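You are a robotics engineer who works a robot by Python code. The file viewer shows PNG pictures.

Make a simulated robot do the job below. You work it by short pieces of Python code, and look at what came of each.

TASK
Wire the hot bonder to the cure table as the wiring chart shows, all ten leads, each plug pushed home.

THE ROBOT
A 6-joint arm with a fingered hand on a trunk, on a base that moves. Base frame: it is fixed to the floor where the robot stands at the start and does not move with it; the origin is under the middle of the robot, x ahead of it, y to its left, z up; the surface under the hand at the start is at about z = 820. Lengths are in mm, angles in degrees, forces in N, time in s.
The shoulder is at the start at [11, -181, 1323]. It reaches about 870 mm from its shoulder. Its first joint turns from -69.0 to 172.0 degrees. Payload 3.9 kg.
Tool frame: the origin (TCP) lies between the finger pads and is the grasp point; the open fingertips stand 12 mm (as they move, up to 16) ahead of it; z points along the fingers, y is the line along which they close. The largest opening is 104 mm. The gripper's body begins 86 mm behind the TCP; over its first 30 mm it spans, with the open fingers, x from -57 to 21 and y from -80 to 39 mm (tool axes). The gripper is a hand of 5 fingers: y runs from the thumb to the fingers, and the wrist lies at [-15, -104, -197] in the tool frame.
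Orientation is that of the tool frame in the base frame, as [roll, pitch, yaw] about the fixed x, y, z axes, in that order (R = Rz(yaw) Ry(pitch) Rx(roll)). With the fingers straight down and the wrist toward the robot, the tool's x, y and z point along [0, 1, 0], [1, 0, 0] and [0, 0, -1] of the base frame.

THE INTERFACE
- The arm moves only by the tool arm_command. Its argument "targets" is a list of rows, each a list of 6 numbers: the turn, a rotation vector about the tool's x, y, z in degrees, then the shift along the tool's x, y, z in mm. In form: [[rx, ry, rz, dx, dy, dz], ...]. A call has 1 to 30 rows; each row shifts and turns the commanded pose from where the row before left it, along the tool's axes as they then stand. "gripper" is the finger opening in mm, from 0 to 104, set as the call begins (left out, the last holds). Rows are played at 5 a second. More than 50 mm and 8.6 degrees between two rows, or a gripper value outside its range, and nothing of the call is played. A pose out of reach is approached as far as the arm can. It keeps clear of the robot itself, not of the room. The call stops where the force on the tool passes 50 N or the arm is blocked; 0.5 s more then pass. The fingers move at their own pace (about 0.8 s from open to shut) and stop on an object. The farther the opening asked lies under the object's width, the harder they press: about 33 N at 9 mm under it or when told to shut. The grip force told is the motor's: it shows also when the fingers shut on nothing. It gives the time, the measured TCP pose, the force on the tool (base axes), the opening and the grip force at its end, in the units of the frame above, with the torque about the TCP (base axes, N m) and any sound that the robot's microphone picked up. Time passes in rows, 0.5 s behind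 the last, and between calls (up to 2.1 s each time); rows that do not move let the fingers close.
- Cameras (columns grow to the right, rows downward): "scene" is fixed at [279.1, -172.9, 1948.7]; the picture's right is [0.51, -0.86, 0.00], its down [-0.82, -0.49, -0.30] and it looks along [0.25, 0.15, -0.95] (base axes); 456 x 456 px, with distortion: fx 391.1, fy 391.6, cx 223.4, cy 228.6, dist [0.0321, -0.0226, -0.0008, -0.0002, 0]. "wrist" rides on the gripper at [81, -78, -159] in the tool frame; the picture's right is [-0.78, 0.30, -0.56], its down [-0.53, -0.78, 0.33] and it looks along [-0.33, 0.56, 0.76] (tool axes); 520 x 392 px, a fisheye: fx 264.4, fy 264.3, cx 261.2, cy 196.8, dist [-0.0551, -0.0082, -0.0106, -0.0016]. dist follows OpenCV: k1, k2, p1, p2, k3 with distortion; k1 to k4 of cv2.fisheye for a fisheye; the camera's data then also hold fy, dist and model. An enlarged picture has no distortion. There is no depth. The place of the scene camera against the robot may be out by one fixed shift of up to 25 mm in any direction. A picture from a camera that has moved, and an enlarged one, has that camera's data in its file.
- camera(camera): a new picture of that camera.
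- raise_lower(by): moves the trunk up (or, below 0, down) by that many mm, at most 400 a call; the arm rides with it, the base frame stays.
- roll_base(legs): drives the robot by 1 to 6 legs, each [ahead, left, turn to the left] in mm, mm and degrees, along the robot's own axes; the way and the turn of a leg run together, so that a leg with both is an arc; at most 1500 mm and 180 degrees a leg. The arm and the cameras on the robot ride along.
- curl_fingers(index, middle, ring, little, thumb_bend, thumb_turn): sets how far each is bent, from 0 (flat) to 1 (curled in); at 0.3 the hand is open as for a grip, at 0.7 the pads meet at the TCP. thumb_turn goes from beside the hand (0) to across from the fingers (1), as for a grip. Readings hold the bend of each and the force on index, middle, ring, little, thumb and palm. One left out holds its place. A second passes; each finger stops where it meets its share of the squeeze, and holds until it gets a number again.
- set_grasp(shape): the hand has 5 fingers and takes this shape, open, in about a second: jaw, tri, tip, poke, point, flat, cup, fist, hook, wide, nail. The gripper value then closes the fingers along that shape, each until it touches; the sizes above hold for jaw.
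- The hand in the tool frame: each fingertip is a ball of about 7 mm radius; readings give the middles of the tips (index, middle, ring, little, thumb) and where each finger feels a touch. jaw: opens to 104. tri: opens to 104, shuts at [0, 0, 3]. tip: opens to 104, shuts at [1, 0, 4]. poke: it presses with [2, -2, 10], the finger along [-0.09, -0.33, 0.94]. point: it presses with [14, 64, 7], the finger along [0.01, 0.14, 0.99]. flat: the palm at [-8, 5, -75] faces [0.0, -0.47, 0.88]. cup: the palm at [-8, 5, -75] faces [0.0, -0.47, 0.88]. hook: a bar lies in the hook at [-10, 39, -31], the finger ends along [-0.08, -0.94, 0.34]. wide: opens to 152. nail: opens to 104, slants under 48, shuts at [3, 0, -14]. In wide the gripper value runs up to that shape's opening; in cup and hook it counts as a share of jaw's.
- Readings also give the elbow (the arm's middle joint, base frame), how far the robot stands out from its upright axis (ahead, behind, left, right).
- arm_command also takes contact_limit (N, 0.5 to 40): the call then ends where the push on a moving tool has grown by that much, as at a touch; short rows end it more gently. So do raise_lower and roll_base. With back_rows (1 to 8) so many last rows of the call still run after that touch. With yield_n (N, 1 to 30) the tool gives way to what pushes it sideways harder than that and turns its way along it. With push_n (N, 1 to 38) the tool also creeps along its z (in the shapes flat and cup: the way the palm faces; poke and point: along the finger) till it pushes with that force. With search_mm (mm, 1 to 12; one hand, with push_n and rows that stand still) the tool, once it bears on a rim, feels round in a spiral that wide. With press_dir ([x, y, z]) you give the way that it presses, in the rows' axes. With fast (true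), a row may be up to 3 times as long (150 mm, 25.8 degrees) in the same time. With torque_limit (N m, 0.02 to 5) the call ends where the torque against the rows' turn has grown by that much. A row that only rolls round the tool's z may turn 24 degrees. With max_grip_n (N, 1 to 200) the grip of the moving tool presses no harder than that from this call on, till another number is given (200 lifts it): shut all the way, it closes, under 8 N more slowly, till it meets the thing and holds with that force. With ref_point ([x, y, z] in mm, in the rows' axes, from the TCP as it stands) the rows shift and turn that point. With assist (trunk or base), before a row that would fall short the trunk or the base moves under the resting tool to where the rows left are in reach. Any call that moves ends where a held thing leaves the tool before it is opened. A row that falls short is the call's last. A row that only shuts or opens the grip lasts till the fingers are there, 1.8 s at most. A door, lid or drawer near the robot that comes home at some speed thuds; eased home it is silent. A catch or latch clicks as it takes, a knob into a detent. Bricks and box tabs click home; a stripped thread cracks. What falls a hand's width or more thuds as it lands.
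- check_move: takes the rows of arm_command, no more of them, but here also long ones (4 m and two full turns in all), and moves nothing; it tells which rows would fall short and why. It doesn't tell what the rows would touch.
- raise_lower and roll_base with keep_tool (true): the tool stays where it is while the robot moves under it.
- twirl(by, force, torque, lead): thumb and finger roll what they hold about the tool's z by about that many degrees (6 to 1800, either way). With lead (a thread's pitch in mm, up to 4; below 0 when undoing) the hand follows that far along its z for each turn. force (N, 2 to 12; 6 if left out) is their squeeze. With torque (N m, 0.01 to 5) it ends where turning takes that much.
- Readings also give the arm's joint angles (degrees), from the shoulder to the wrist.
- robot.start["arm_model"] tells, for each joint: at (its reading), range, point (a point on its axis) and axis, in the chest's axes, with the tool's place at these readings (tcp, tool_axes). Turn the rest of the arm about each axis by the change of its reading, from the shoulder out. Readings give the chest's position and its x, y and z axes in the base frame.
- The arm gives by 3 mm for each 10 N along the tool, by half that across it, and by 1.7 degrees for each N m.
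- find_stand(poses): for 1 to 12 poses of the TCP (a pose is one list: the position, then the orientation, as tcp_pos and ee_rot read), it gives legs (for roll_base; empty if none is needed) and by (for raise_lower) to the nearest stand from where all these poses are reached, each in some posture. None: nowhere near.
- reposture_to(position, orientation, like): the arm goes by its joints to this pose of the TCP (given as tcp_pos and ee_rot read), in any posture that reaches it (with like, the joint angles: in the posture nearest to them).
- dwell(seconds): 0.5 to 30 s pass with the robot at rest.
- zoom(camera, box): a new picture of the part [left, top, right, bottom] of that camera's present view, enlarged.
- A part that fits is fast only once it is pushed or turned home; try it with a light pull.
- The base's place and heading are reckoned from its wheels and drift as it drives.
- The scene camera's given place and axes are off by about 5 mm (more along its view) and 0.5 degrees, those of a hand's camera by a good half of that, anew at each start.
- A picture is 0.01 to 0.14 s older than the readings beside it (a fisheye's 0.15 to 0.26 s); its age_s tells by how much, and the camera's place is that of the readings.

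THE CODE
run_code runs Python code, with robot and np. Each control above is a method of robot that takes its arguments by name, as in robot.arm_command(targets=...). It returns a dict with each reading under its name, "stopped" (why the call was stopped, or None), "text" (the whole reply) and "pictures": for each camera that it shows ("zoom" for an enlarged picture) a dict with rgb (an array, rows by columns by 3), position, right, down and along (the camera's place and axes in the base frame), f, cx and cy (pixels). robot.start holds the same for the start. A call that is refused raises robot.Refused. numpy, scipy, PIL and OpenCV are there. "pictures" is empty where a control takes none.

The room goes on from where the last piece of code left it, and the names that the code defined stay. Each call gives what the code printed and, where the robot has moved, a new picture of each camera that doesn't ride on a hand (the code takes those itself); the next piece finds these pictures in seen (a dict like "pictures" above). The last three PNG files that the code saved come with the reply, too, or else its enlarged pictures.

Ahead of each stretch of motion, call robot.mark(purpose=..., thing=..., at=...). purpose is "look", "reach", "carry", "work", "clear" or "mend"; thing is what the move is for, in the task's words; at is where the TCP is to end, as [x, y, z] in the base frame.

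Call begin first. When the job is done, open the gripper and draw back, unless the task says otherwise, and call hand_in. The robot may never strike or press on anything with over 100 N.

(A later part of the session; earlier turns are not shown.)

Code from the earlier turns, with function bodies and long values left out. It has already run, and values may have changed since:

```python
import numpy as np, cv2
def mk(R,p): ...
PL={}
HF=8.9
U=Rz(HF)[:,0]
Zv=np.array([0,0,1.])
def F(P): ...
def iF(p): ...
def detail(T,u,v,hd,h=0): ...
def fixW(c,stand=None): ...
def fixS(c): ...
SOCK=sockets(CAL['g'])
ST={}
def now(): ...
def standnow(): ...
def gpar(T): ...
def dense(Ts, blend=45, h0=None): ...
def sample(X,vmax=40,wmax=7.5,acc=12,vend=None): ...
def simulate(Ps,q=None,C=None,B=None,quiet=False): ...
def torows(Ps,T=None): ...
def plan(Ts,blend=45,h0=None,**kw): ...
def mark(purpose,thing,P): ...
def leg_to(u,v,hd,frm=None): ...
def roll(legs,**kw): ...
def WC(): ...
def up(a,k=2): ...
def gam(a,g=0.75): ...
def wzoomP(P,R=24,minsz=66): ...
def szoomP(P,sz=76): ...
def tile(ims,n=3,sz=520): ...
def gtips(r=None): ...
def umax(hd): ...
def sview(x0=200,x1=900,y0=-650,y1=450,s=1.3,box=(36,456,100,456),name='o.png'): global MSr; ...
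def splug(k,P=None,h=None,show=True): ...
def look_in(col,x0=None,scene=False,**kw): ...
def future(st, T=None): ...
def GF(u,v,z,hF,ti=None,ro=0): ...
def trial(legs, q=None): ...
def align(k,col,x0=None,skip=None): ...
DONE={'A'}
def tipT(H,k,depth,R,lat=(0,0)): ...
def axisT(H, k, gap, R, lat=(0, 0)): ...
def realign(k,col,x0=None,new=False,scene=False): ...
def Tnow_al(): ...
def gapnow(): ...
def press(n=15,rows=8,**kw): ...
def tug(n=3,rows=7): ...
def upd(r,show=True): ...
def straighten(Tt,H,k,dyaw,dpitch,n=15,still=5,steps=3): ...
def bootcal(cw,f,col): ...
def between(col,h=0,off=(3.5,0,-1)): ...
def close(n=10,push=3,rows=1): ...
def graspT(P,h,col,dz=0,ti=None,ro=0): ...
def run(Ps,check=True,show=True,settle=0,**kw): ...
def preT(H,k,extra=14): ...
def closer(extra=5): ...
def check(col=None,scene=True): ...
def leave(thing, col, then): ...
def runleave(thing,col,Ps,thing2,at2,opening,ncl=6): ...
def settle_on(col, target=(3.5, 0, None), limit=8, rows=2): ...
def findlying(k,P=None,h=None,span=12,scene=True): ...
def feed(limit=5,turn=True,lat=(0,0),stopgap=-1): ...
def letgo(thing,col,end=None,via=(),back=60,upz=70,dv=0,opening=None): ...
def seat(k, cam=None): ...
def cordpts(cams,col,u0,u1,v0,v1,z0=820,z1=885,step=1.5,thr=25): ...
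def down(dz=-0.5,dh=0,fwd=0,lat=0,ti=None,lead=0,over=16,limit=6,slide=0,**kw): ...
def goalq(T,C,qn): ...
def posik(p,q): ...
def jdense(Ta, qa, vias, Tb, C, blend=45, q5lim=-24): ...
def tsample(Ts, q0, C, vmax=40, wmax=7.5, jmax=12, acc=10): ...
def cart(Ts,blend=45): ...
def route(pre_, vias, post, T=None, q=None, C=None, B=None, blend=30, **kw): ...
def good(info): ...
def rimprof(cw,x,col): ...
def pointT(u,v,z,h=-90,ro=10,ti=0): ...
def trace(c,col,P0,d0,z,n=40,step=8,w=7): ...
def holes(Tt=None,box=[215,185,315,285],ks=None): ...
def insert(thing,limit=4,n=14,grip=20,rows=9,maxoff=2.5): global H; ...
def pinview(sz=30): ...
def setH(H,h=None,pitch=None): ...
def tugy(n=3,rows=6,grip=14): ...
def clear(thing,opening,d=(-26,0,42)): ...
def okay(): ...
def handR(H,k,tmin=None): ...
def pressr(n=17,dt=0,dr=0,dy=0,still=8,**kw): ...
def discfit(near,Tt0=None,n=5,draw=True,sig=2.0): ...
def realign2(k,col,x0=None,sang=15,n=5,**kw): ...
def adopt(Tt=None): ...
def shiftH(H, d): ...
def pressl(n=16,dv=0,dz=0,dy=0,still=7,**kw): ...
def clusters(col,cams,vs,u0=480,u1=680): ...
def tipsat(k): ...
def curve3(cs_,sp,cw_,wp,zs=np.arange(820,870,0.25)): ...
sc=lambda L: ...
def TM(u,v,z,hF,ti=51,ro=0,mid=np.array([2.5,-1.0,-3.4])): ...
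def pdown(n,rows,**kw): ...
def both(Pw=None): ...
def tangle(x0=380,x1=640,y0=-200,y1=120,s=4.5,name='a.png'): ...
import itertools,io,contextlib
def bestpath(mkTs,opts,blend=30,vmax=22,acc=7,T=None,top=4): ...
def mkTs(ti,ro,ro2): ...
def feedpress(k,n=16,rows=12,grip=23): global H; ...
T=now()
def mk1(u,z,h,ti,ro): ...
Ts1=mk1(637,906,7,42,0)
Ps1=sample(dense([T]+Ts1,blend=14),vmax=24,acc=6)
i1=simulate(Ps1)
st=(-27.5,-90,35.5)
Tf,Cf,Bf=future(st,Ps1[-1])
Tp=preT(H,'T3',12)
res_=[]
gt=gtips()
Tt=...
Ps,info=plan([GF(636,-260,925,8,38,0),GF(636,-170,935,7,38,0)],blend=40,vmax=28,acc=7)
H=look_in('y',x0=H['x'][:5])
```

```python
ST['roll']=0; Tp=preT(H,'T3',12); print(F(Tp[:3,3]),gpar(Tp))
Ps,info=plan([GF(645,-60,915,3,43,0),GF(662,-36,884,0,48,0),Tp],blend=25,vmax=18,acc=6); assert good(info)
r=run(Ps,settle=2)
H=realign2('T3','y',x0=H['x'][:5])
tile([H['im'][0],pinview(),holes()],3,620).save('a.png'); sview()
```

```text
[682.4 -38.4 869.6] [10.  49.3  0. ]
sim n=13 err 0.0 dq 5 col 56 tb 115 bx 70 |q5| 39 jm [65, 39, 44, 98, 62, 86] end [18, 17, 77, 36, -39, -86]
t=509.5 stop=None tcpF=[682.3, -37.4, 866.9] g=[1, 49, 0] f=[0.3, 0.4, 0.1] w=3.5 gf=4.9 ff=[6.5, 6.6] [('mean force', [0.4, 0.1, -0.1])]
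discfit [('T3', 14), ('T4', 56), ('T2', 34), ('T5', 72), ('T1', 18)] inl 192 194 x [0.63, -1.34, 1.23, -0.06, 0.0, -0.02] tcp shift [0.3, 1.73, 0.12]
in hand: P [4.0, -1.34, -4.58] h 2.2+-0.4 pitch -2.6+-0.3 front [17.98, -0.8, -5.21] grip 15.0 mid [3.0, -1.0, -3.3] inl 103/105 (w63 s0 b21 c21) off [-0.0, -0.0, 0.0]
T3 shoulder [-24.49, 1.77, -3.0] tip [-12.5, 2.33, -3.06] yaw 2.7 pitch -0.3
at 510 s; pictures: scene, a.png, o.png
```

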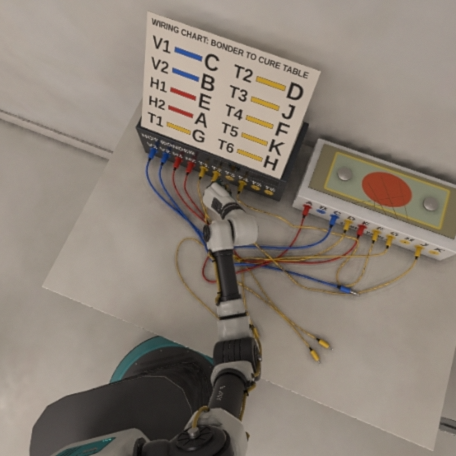

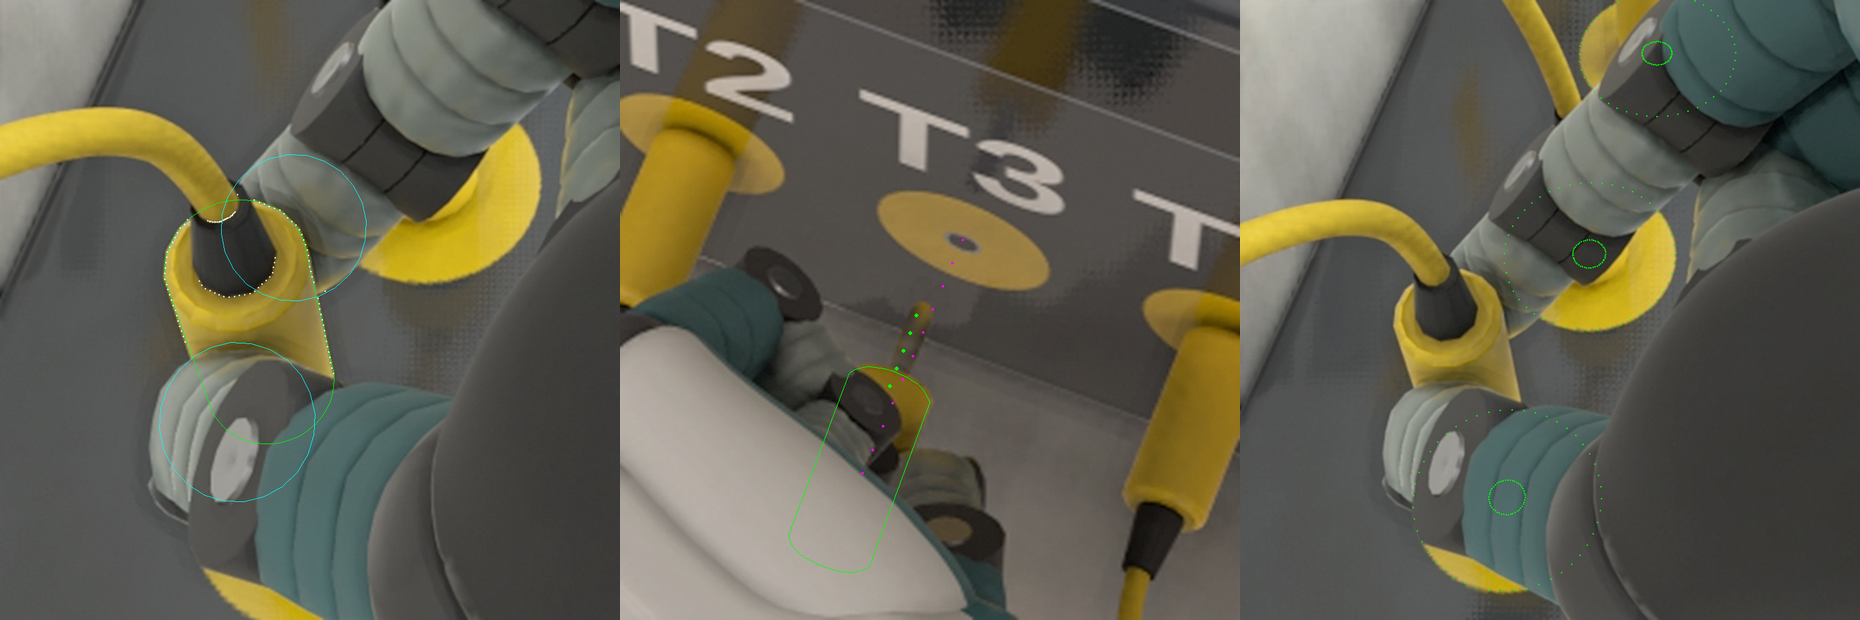

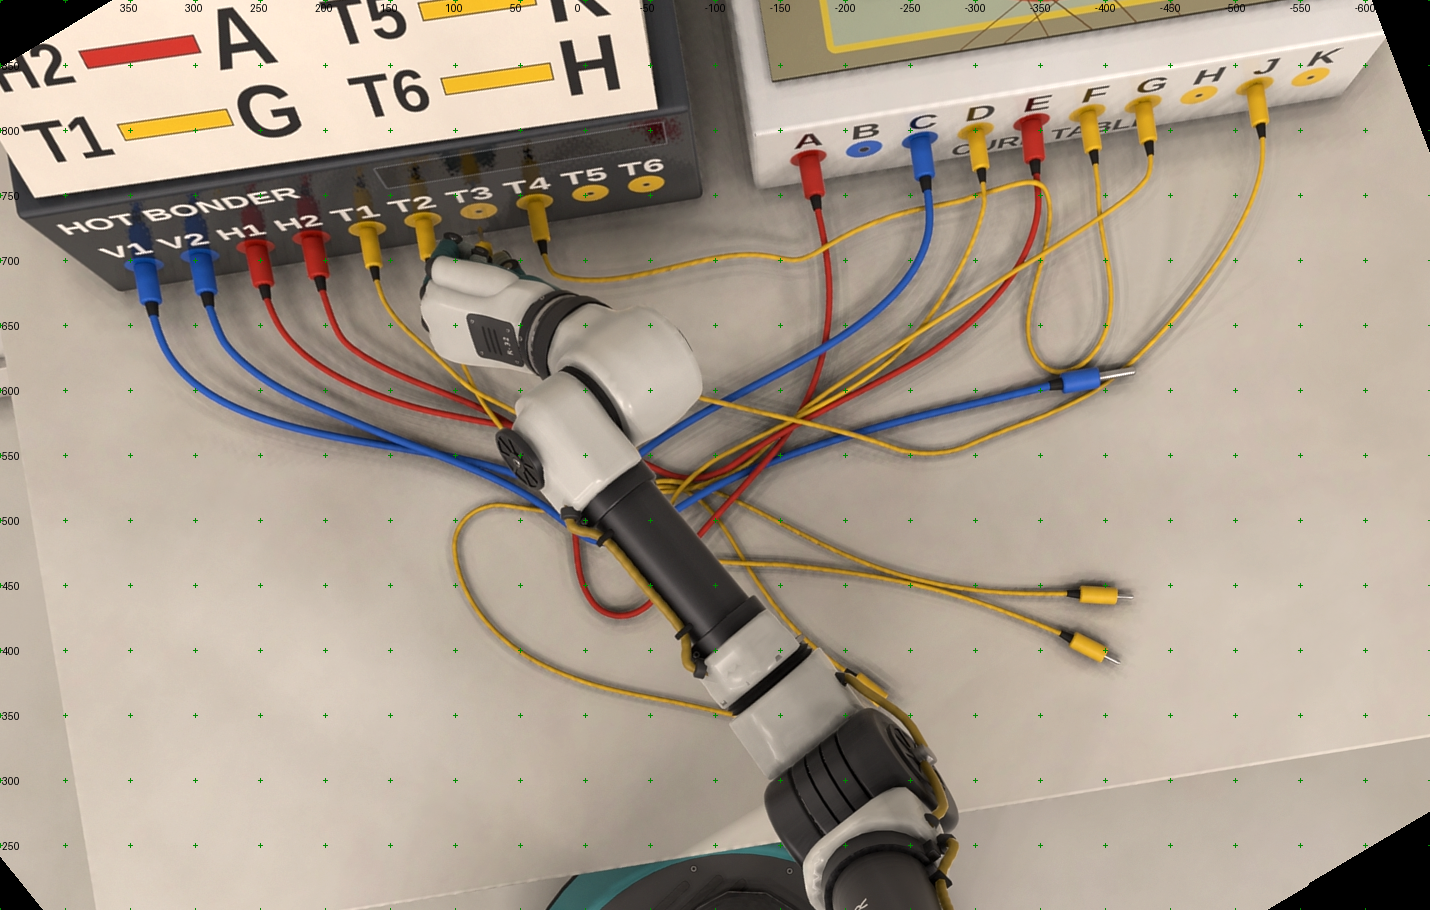

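```python
k,H,Tt,r0=ST['al']
mark('work','yellow plug into socket T3',axisT(H,k,0,handR(H,k))[:3,3]); closer(4.8)
H=realign2('T3','y',x0=H['x'][:5])
tile([H['im'][0],pinview(),holes()],3,620).save('a.png')
```

```text
t=510.6 stop=None tcpF=[690.2, -38.3, 870.9] g=[-1, 49, 0] f=[0.1, 0.2, -0.4] w=2.8 gf=5.3 ff=[5.4, 5.4] [('mean force', [0.1, -0.4, -0.3])]
discfit [('T3', 9), ('T4', 56), ('T2', 21), ('T5', 72), ('T1', 34)] inl 188 192 x [0.0, -0.68, 2.56, -0.07, -0.0, 0.05] tcp shift [1.75, 1.71, -0.72]
in hand: P [3.87, -0.83, -4.9] h -1.1+-0.5 pitch -0.9+-0.4 front [17.86, -1.1, -5.13] grip 15.4 mid [2.5, -1.0, -3.4] inl 83/95 (w53 s0 b21 c21) off [-0.0, -0.0, 0.0]
T3 shoulder [-16.17, -0.53, 0.88] tip [-4.18, -0.99, 1.19] yaw -2.2 pitch 1.5
at 513 s; pictures: scene, a.png
```

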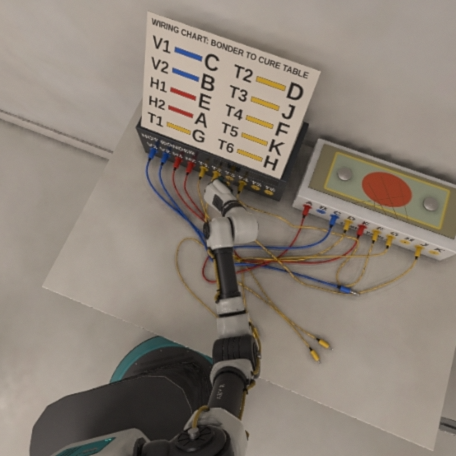

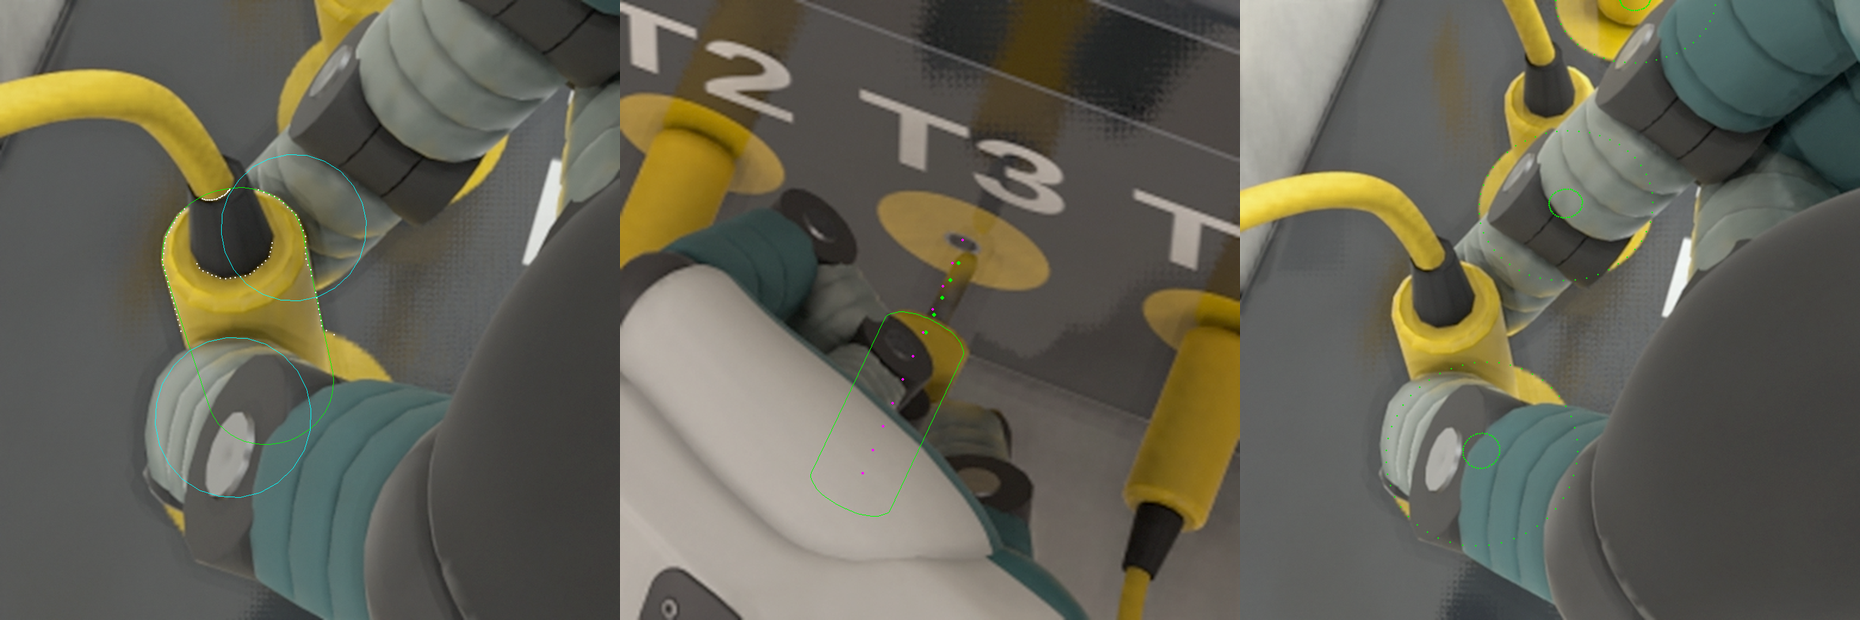

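```python
feedpress('T3',n=18,rows=13,grip=25)
```

```text
t=514.9 stop=stopped in row 6: the force on the tool changed by as much as was asked; th tcpF=[698.2, -38.8, 869.8] g=[2, 48, 0] f=[2.4, -0.9, -0.1] w=2.2 gf=9.0 ff=[10.0, 10.7] 
gap by the hand 8.2  pinch off axis -0.4 -0.7
discfit [('T3', 14), ('T4', 56), ('T2', 18), ('T5', 72), ('T1', 32)] inl 188 192 x [0.27, -0.63, 2.35, -0.17, 0.01, 0.04] tcp shift [1.7, 1.46, -0.34]
in hand: P [4.41, -0.86, -5.12] h 1.0+-0.4 pitch -1.5+-0.4 front [18.4, -0.61, -5.5] grip 15.3 mid [3.1, -0.9, -3.3] inl 86/91 (w49 s0 b21 c21) off [-0.0, -0.0, 0.0]
T3 shoulder [-6.95, 0.43, -0.89] tip [5.03, 1.09, -1.03] yaw 3.1 pitch -0.7
t=517.7 stop=None tcpF=[708.1, -39.1, 870.3] g=[3, 47, 0] f=[-18.8, -1.3, 3.1] w=1.9 gf=24.8 ff=[28.3, 30.0] [('mean force', [-12.7, -0.8, 2.4]), ('heard', 'snap')]
gap by the hand -2.9  pinch off axis -0.7 -0.2
at 518 s; pictures: scene, a.png
```

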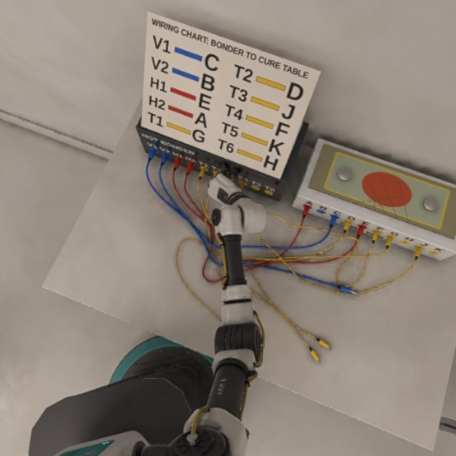

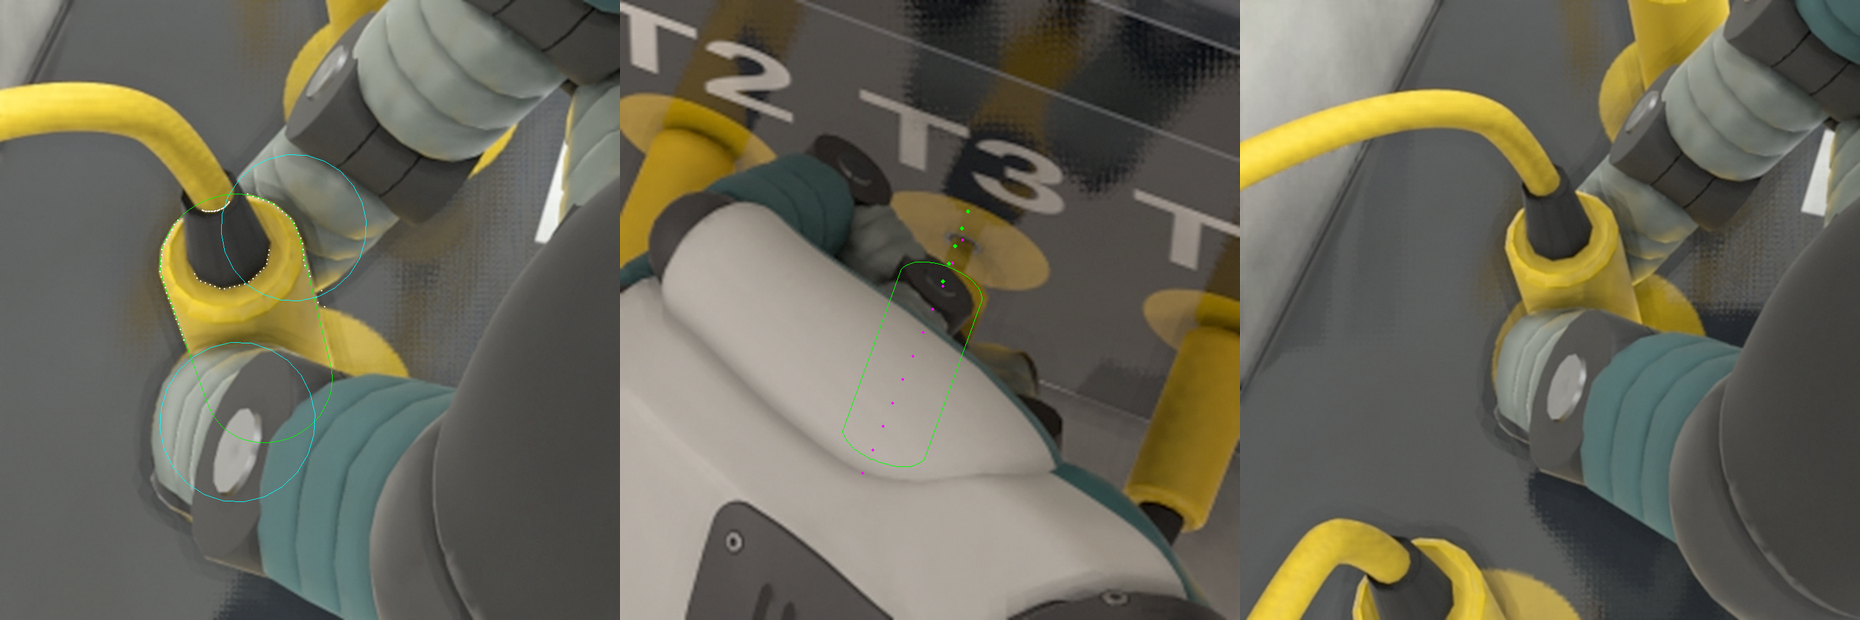

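```python
r=tugy(n=2.2); H=realign2('T3','y',x0=H['x'][:5])
im=splug('b2b',P=iF([548,-470,828]),h=-88+HF); up(np.array(im),2).save('a.png')
Pb,hb=PL['b2b']; print(detail(graspT(Pb,hb,'b',-1,51),*standnow()))
```

```text
t=519.4 stop=None tcpF=[704.0, -39.0, 867.3] g=[3, 48, 0] f=[3.5, -0.2, -0.2] w=3.1 gf=13.9 ff=[15.9, 15.8] [('mean force', [-0.2, -0.2, 0.5])]
gap by the hand 1.1  pinch off axis -0.6 -3.2
discfit [('T3', 35), ('T4', 56), ('T2', 17), ('T5', 72), ('T1', 33)] inl 204 213 x [1.14, -1.41, 2.45, -0.21, 0.07, 0.06] tcp shift [1.45, 2.29, 0.52]
in hand: P [5.92, -1.36, -3.52] h 1.4+-0.5 pitch -0.0+-0.5 front [19.91, -1.03, -3.53] grip 17.3 mid [2.6, -1.2, -2.4] inl 75/83 (w41 s0 b21 c21) off [0.0, 0.0, -0.0]
T3 shoulder [-0.41, 0.5, 0.43] tip [11.56, 1.22, 0.62] yaw 3.4 pitch 0.9
b2b F [ 541.7 -470.2  828.2] hF -89.4 inl 79 120 moved 64.5
m 2 q [-17, 35, 81, -29, -65, 41] col 127 tb 19 bx 171
at 519 s; pictures: scene, a.png
```

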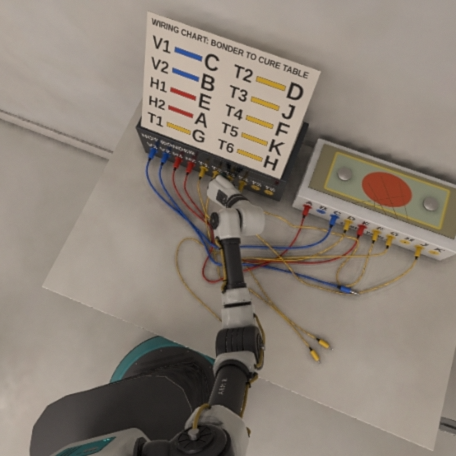

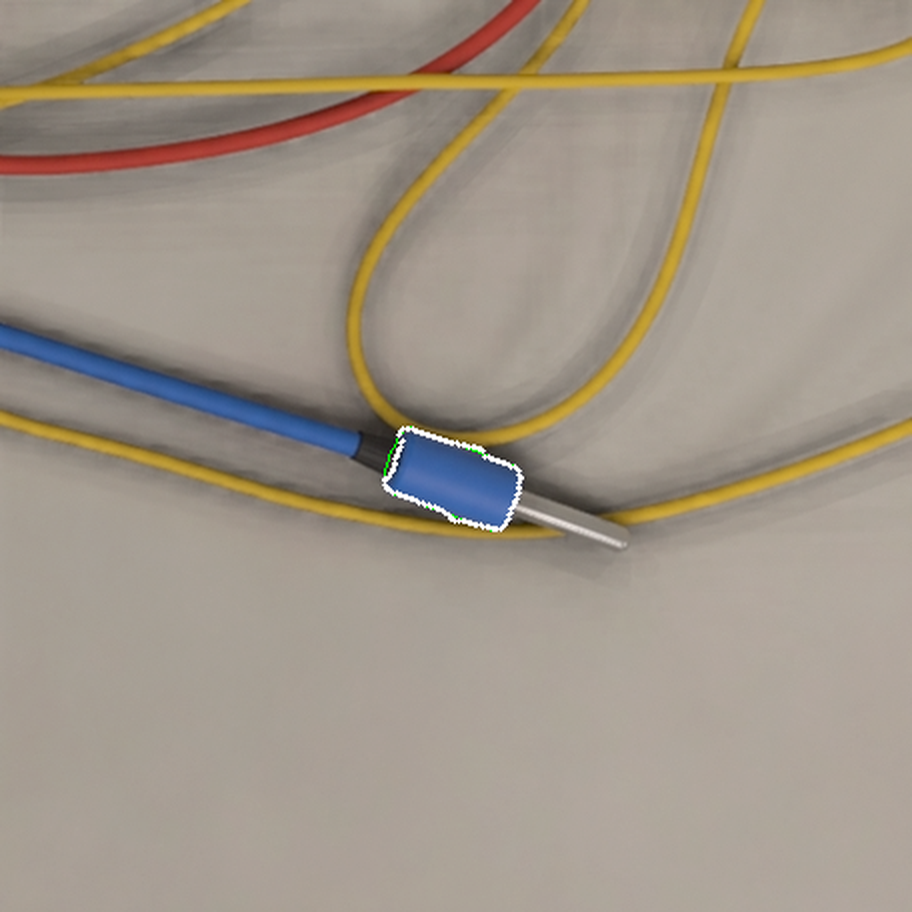

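```python
DONE.add('T3'); T=now(); Tpre=graspT(Pb,hb,'b',dz=36,ti=51)
def mkb(u,v,z,h_,ti): return [mk(T[:3,:3],T[:3,3]-9*U+20*Zv),GF(668,-55,912,-4,48),GF(u,v,z,h_,ti),GF(548,-440,895,-86,50),Tpre]
out=bestpath(mkb,itertools.product((590,),(-200,-260),(925,),(-45,-60,-70),(44,50)),blend=35,vmax=42,acc=9,top=5)
```

```text
(590, -200, 925, -70, 44) n 22 dq 11 q5 41 tb 55 bx 48 col 26 [ 45.  34.  45. 123.  40.  82.]
(590, -200, 925, -70, 50) n 22 dq 11 q5 41 tb 55 bx 48 col 17 [ 45.  32.  46. 122.  40.  82.]
(590, -200, 925, -60, 44) n 20 dq 11 q5 41 tb 55 bx 48 col 40 [ 45.  37.  43. 123.  41.  82.]
(590, -200, 925, -60, 50) n 20 dq 11 q5 41 tb 55 bx 48 col 29 [ 45.  34.  45. 123.  41.  82.]
(590, -200, 925, -45, 50) n 19 dq 11 q5 41 tb 55 bx 48 col 56 [ 45.  40.  40. 123.  41.  82.]
at 519 s; pictures: none, as the robot has not moved
```

```python
Ps=[T,T]+[o for o in out if o[1]==(590,-200,925,-45,50)][0][2]
mark('clear','yellow plug in T3',iF([668,-55,912])); rows=torows(Ps)
r=upd(robot.arm_command(targets=rows[:6],gripper=24)); mark('reach','blue lead plug for socket B',graspT(Pb,hb,'b',-1,51)[:3,3])
Ps,info=plan([GF(590,-200,925,-45,50),GF(548,-440,895,-86,50),Tpre],blend=35,vmax=42,acc=12); assert good(info)
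r=run(Ps,gripper=28,settle=1)
im=findlying('b2b',span=8); tile([im,up(gam(szoomP(SOCK['T3']-25*U,16)['rgb']))],2,760).save('a.png'); tangle(name='b.png')
```

```text
t=521.9 stop=None tcpF=[658.6, -72.1, 915.1] g=[-8, 48, 0] f=[0.2, 0.6, -0.3] w=25.0 gf=0.1 ff=[0.0, 0.0] 
sim n=15 err 0.0 dq 11 col 56 tb 55 bx 101 |q5| 44 jm [45, 40, 40, 136, 42, 109] end [-20, 41, 90, -23, -71, 40]
t=525.9 stop=None tcpF=[541.6, -461.7, 869.4] g=[-89, 51, 0] f=[0.1, 0.5, 0.4] w=27.2 gf=0.0 ff=[0.0, 0.1] 
b2b F [ 544.4 -471.9  827.7] hF -88.1 104 107 [0.7 1.1 0.5 0.4]
at 526 s; pictures: scene, a.png, b.png
```

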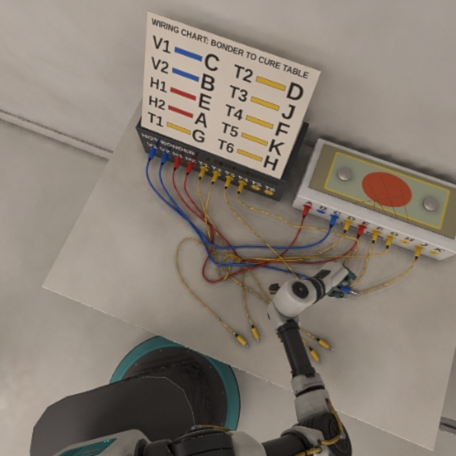

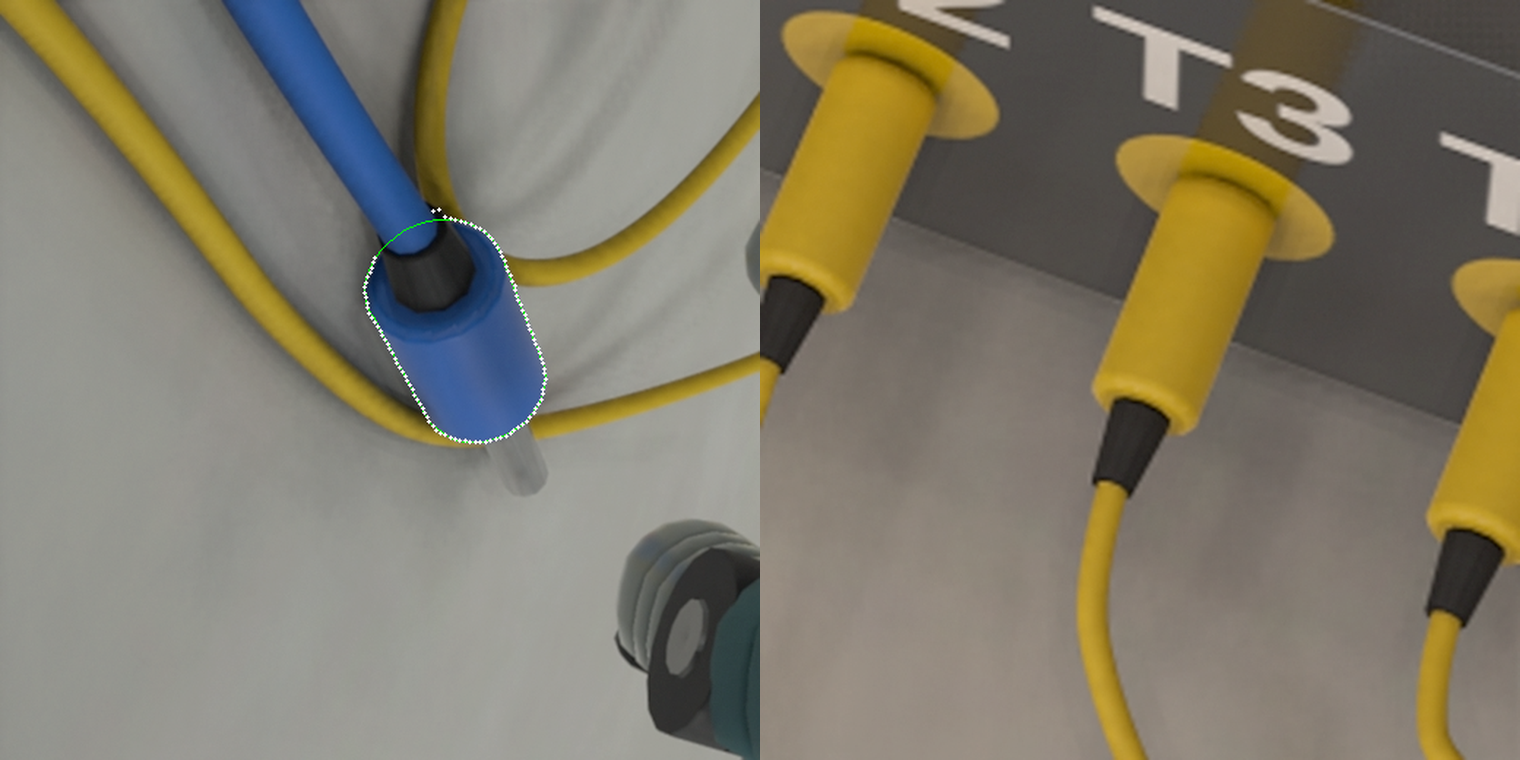

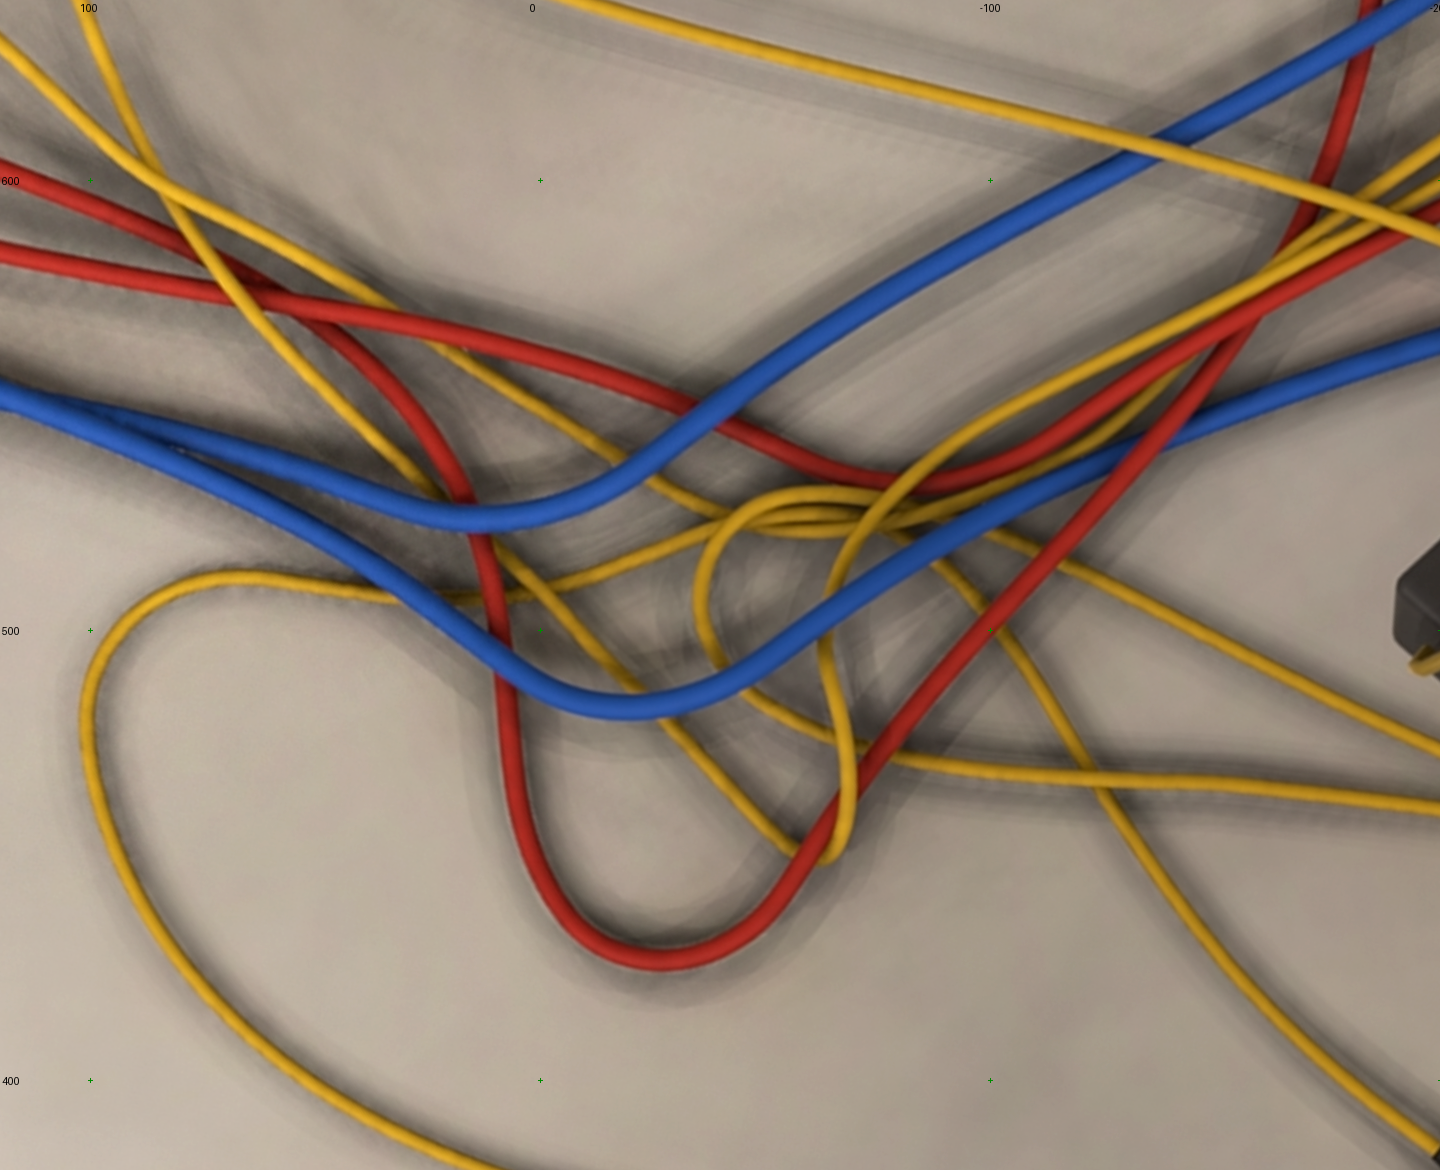

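```python
k_,f_,Tt_,c_=ST['aim']; f_=dict(f_); f_['P']=iF([543.6,-471.2,828.2]); ST['aim']=(k_,f_,Tt_,c_)
im=down(ti=51.5,dz=-1,over=14); okay(); both()
```

```text
t=528.0 stop=None tcpF=[544.9, -466.0, 831.4] g=[-88, 52, 0] f=[-0.2, -0.4, 1.3] w=27.2 gf=0.1 ff=[0.7, 0.1] 
plug from between the tips [4.1, -0.3, -1.6] h 0.2 inl 90 92 tips [[-3.8, 21.6, 1.7], [-4.5, -21.0, 1.5]] [[3.7, 22.9, 12.8], None, None, None, None]
ok True
okay True [ 4.1 -0.3 -1.6]
at 528 s; pictures: scene, a.png
```

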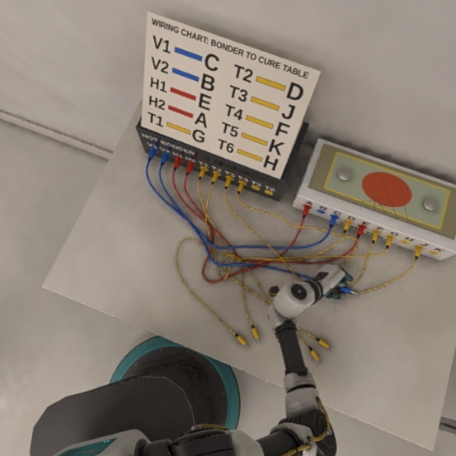

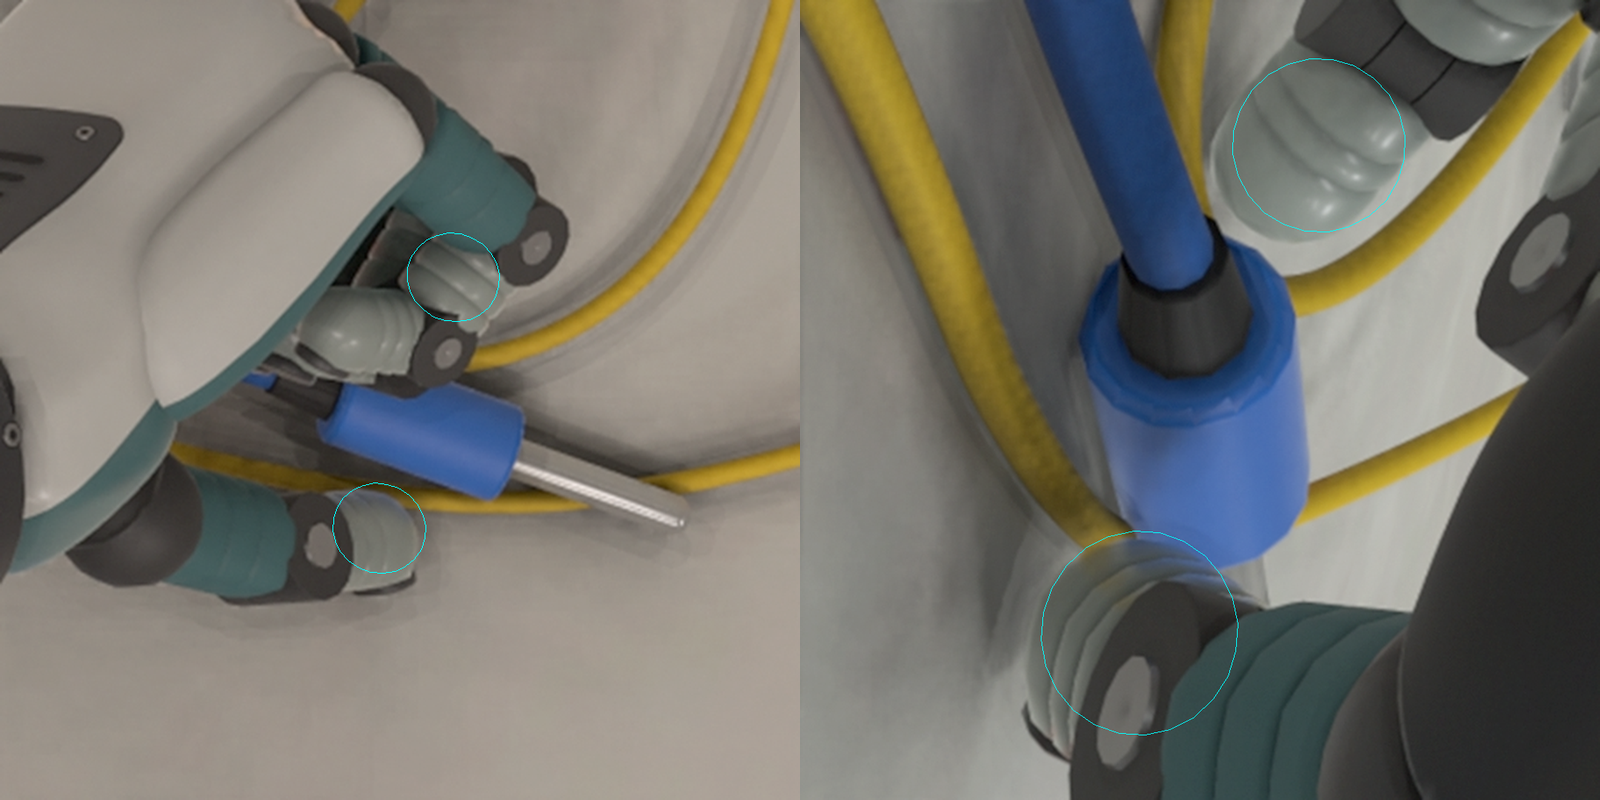

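```python
r=close(16,2.5,3); H=look_in('b'); gt=gtips(); print('below tips',H['P'][2]-(gt[0]+gt[4])[2]/2); both()
```

```text
t=530.3 stop=None tcpF=[546.1, -465.2, 830.8] g=[-88, 52, 0] f=[1.4, 0.5, 1.8] w=3.5 gf=15.9 ff=[16.1, 15.9] [('mean force', [1.3, 0.3, 2.9])]
in hand: P [8.09, -4.57, -0.21] h 4.2+-0.4 pitch -1.2+-0.3 front [22.0, -3.54, -0.51] grip 18.9 mid [3.1, -5.8, -2.2] inl 87/108 (w66 s0 b21 c21) off [-0.0, 0.0, -0.0]
below tips 2.012601579874799
at 530 s; pictures: scene, a.png
```

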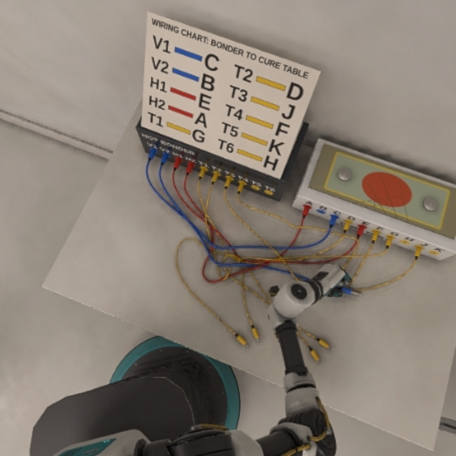

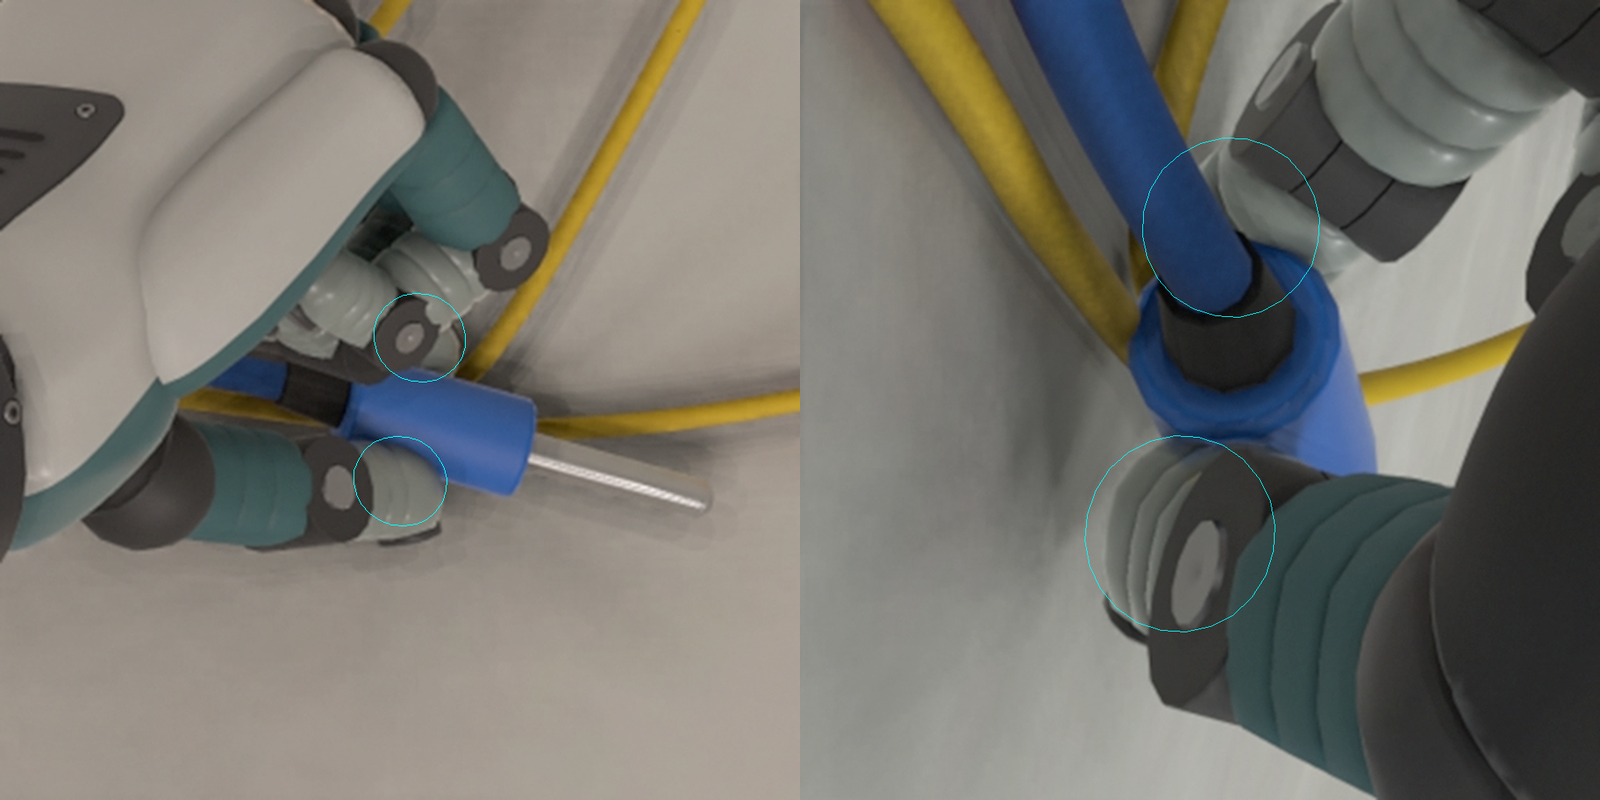

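```python
Tn=now(); mark('carry','blue lead plug to socket B',iF([665,-329,870]))
r=run([mk(Tn[:3,:3],Tn[:3,3]+d*Zv) for d in (3,8,14,20,24)],settle=1); H=look_in('b',x0=H['x'][:5]); both()
```

```text
t=531.7 stop=None tcpF=[545.6, -464.4, 852.3] g=[-88, 52, 0] f=[0.3, 0.9, -0.8] w=0.6 gf=7.6 ff=[11.0, 10.9] 
in hand: P [7.66, -7.16, -1.1] h 5.0+-0.5 pitch 0.4+-0.4 front [21.55, -5.95, -1.01] grip 18.8 mid [2.9, -8.3, -2.7] inl 73/94 (w62 s0 b21 c11) off [0.0, 0.0, -0.0]
at 532 s; pictures: scene, a.png
```

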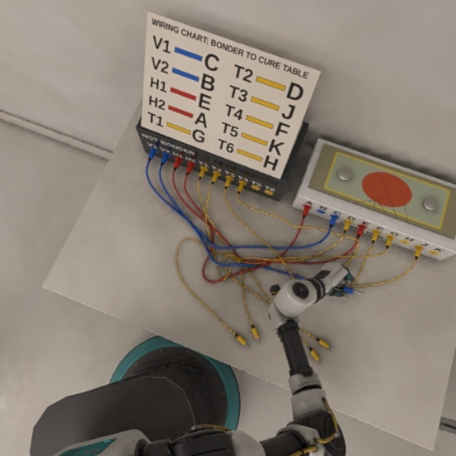

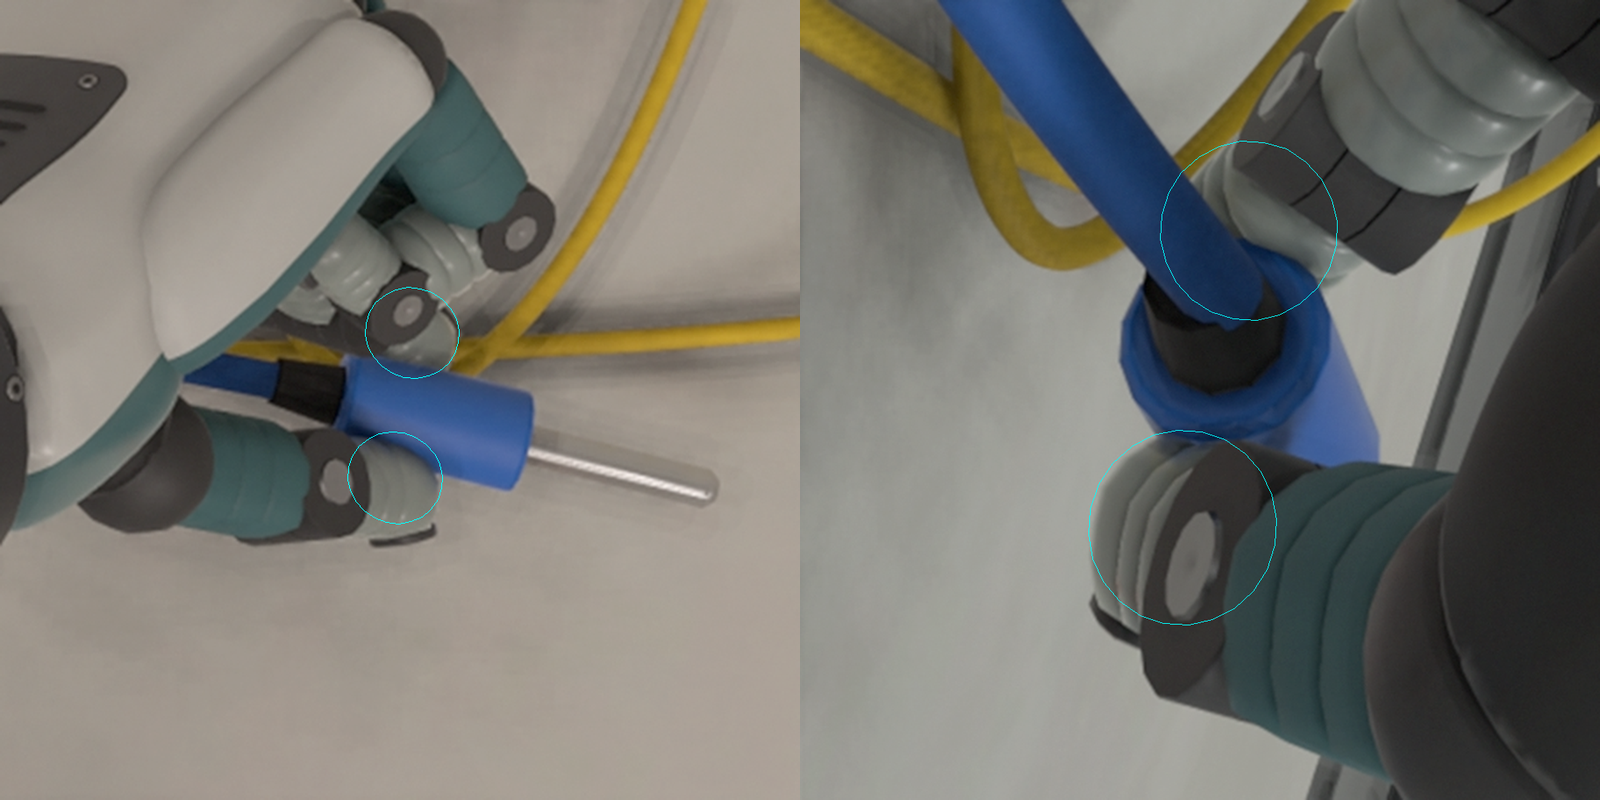

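```python
cw=fixW(wzoomP(SOCK['B']-50*U,R=70,minsz=120)); cs=fixS(szoomP(SOCK['B']-50*U))
clusters('y',[cw,cs],[-290,-310,-329,-350,-370],640,720)
ST['roll']=-10; Tp=preT(H,'B',12); print(F(Tp[:3,3]),gpar(Tp)); print(detail(axisT(H,'B',-10,handR(H,'B')),*standnow()))
def mkB(ti,ro,u): return [GF(556,-440,885,-76,50),GF(u,-375,902,-40,ti,ro),GF(648,-330,900,-10,(ti+50)/2,(ro-10)/2),mk(Tp[:3,:3],Tp[:3,3]+20*Zv),Tp]
out=bestpath(mkB,itertools.product((38,44,50),(-25,-12,0),(595,610)),blend=22,vmax=26,acc=7,top=6)
tile([up(gam(cw['rgb'])),up(gam(cs['rgb']))],2,760).save('a.png')
```

```text
y -310 [([667, 864], 14)]
y -329 [([672, 863], 13)]
y -350 [([676, 861], 11)]
[ 664.  -322.2  864.7] [  5.1  47.5 -10. ]
m 19 q [4, 49, 71, 72, -34, -99] col 169 tb 130 bx 43
(38, -25, 610) n 18 dq 12 q5 25 tb 44 bx 93 col 139 [ 39.  62.  44. 100.  46.  90.]
(38, -25, 595) n 18 dq 12 q5 25 tb 44 bx 93 col 139 [ 38.  62.  42. 100.  46.  90.]
(44, -25, 610) n 17 dq 14 q5 25 tb 44 bx 93 col 139 [ 39.  62.  44. 100.  46.  90.]
(44, -25, 595) n 17 dq 14 q5 25 tb 44 bx 93 col 139 [ 39.  62.  42. 100.  46.  90.]
(50, -25, 610) n 17 dq 17 q5 25 tb 44 bx 93 col 139 [ 40.  62.  45. 100.  46.  90.]
(50, -25, 595) n 17 dq 17 q5 25 tb 44 bx 93 col 139 [ 39.  62.  43. 100.  46.  90.]
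at 532 s; pictures: a.png
```

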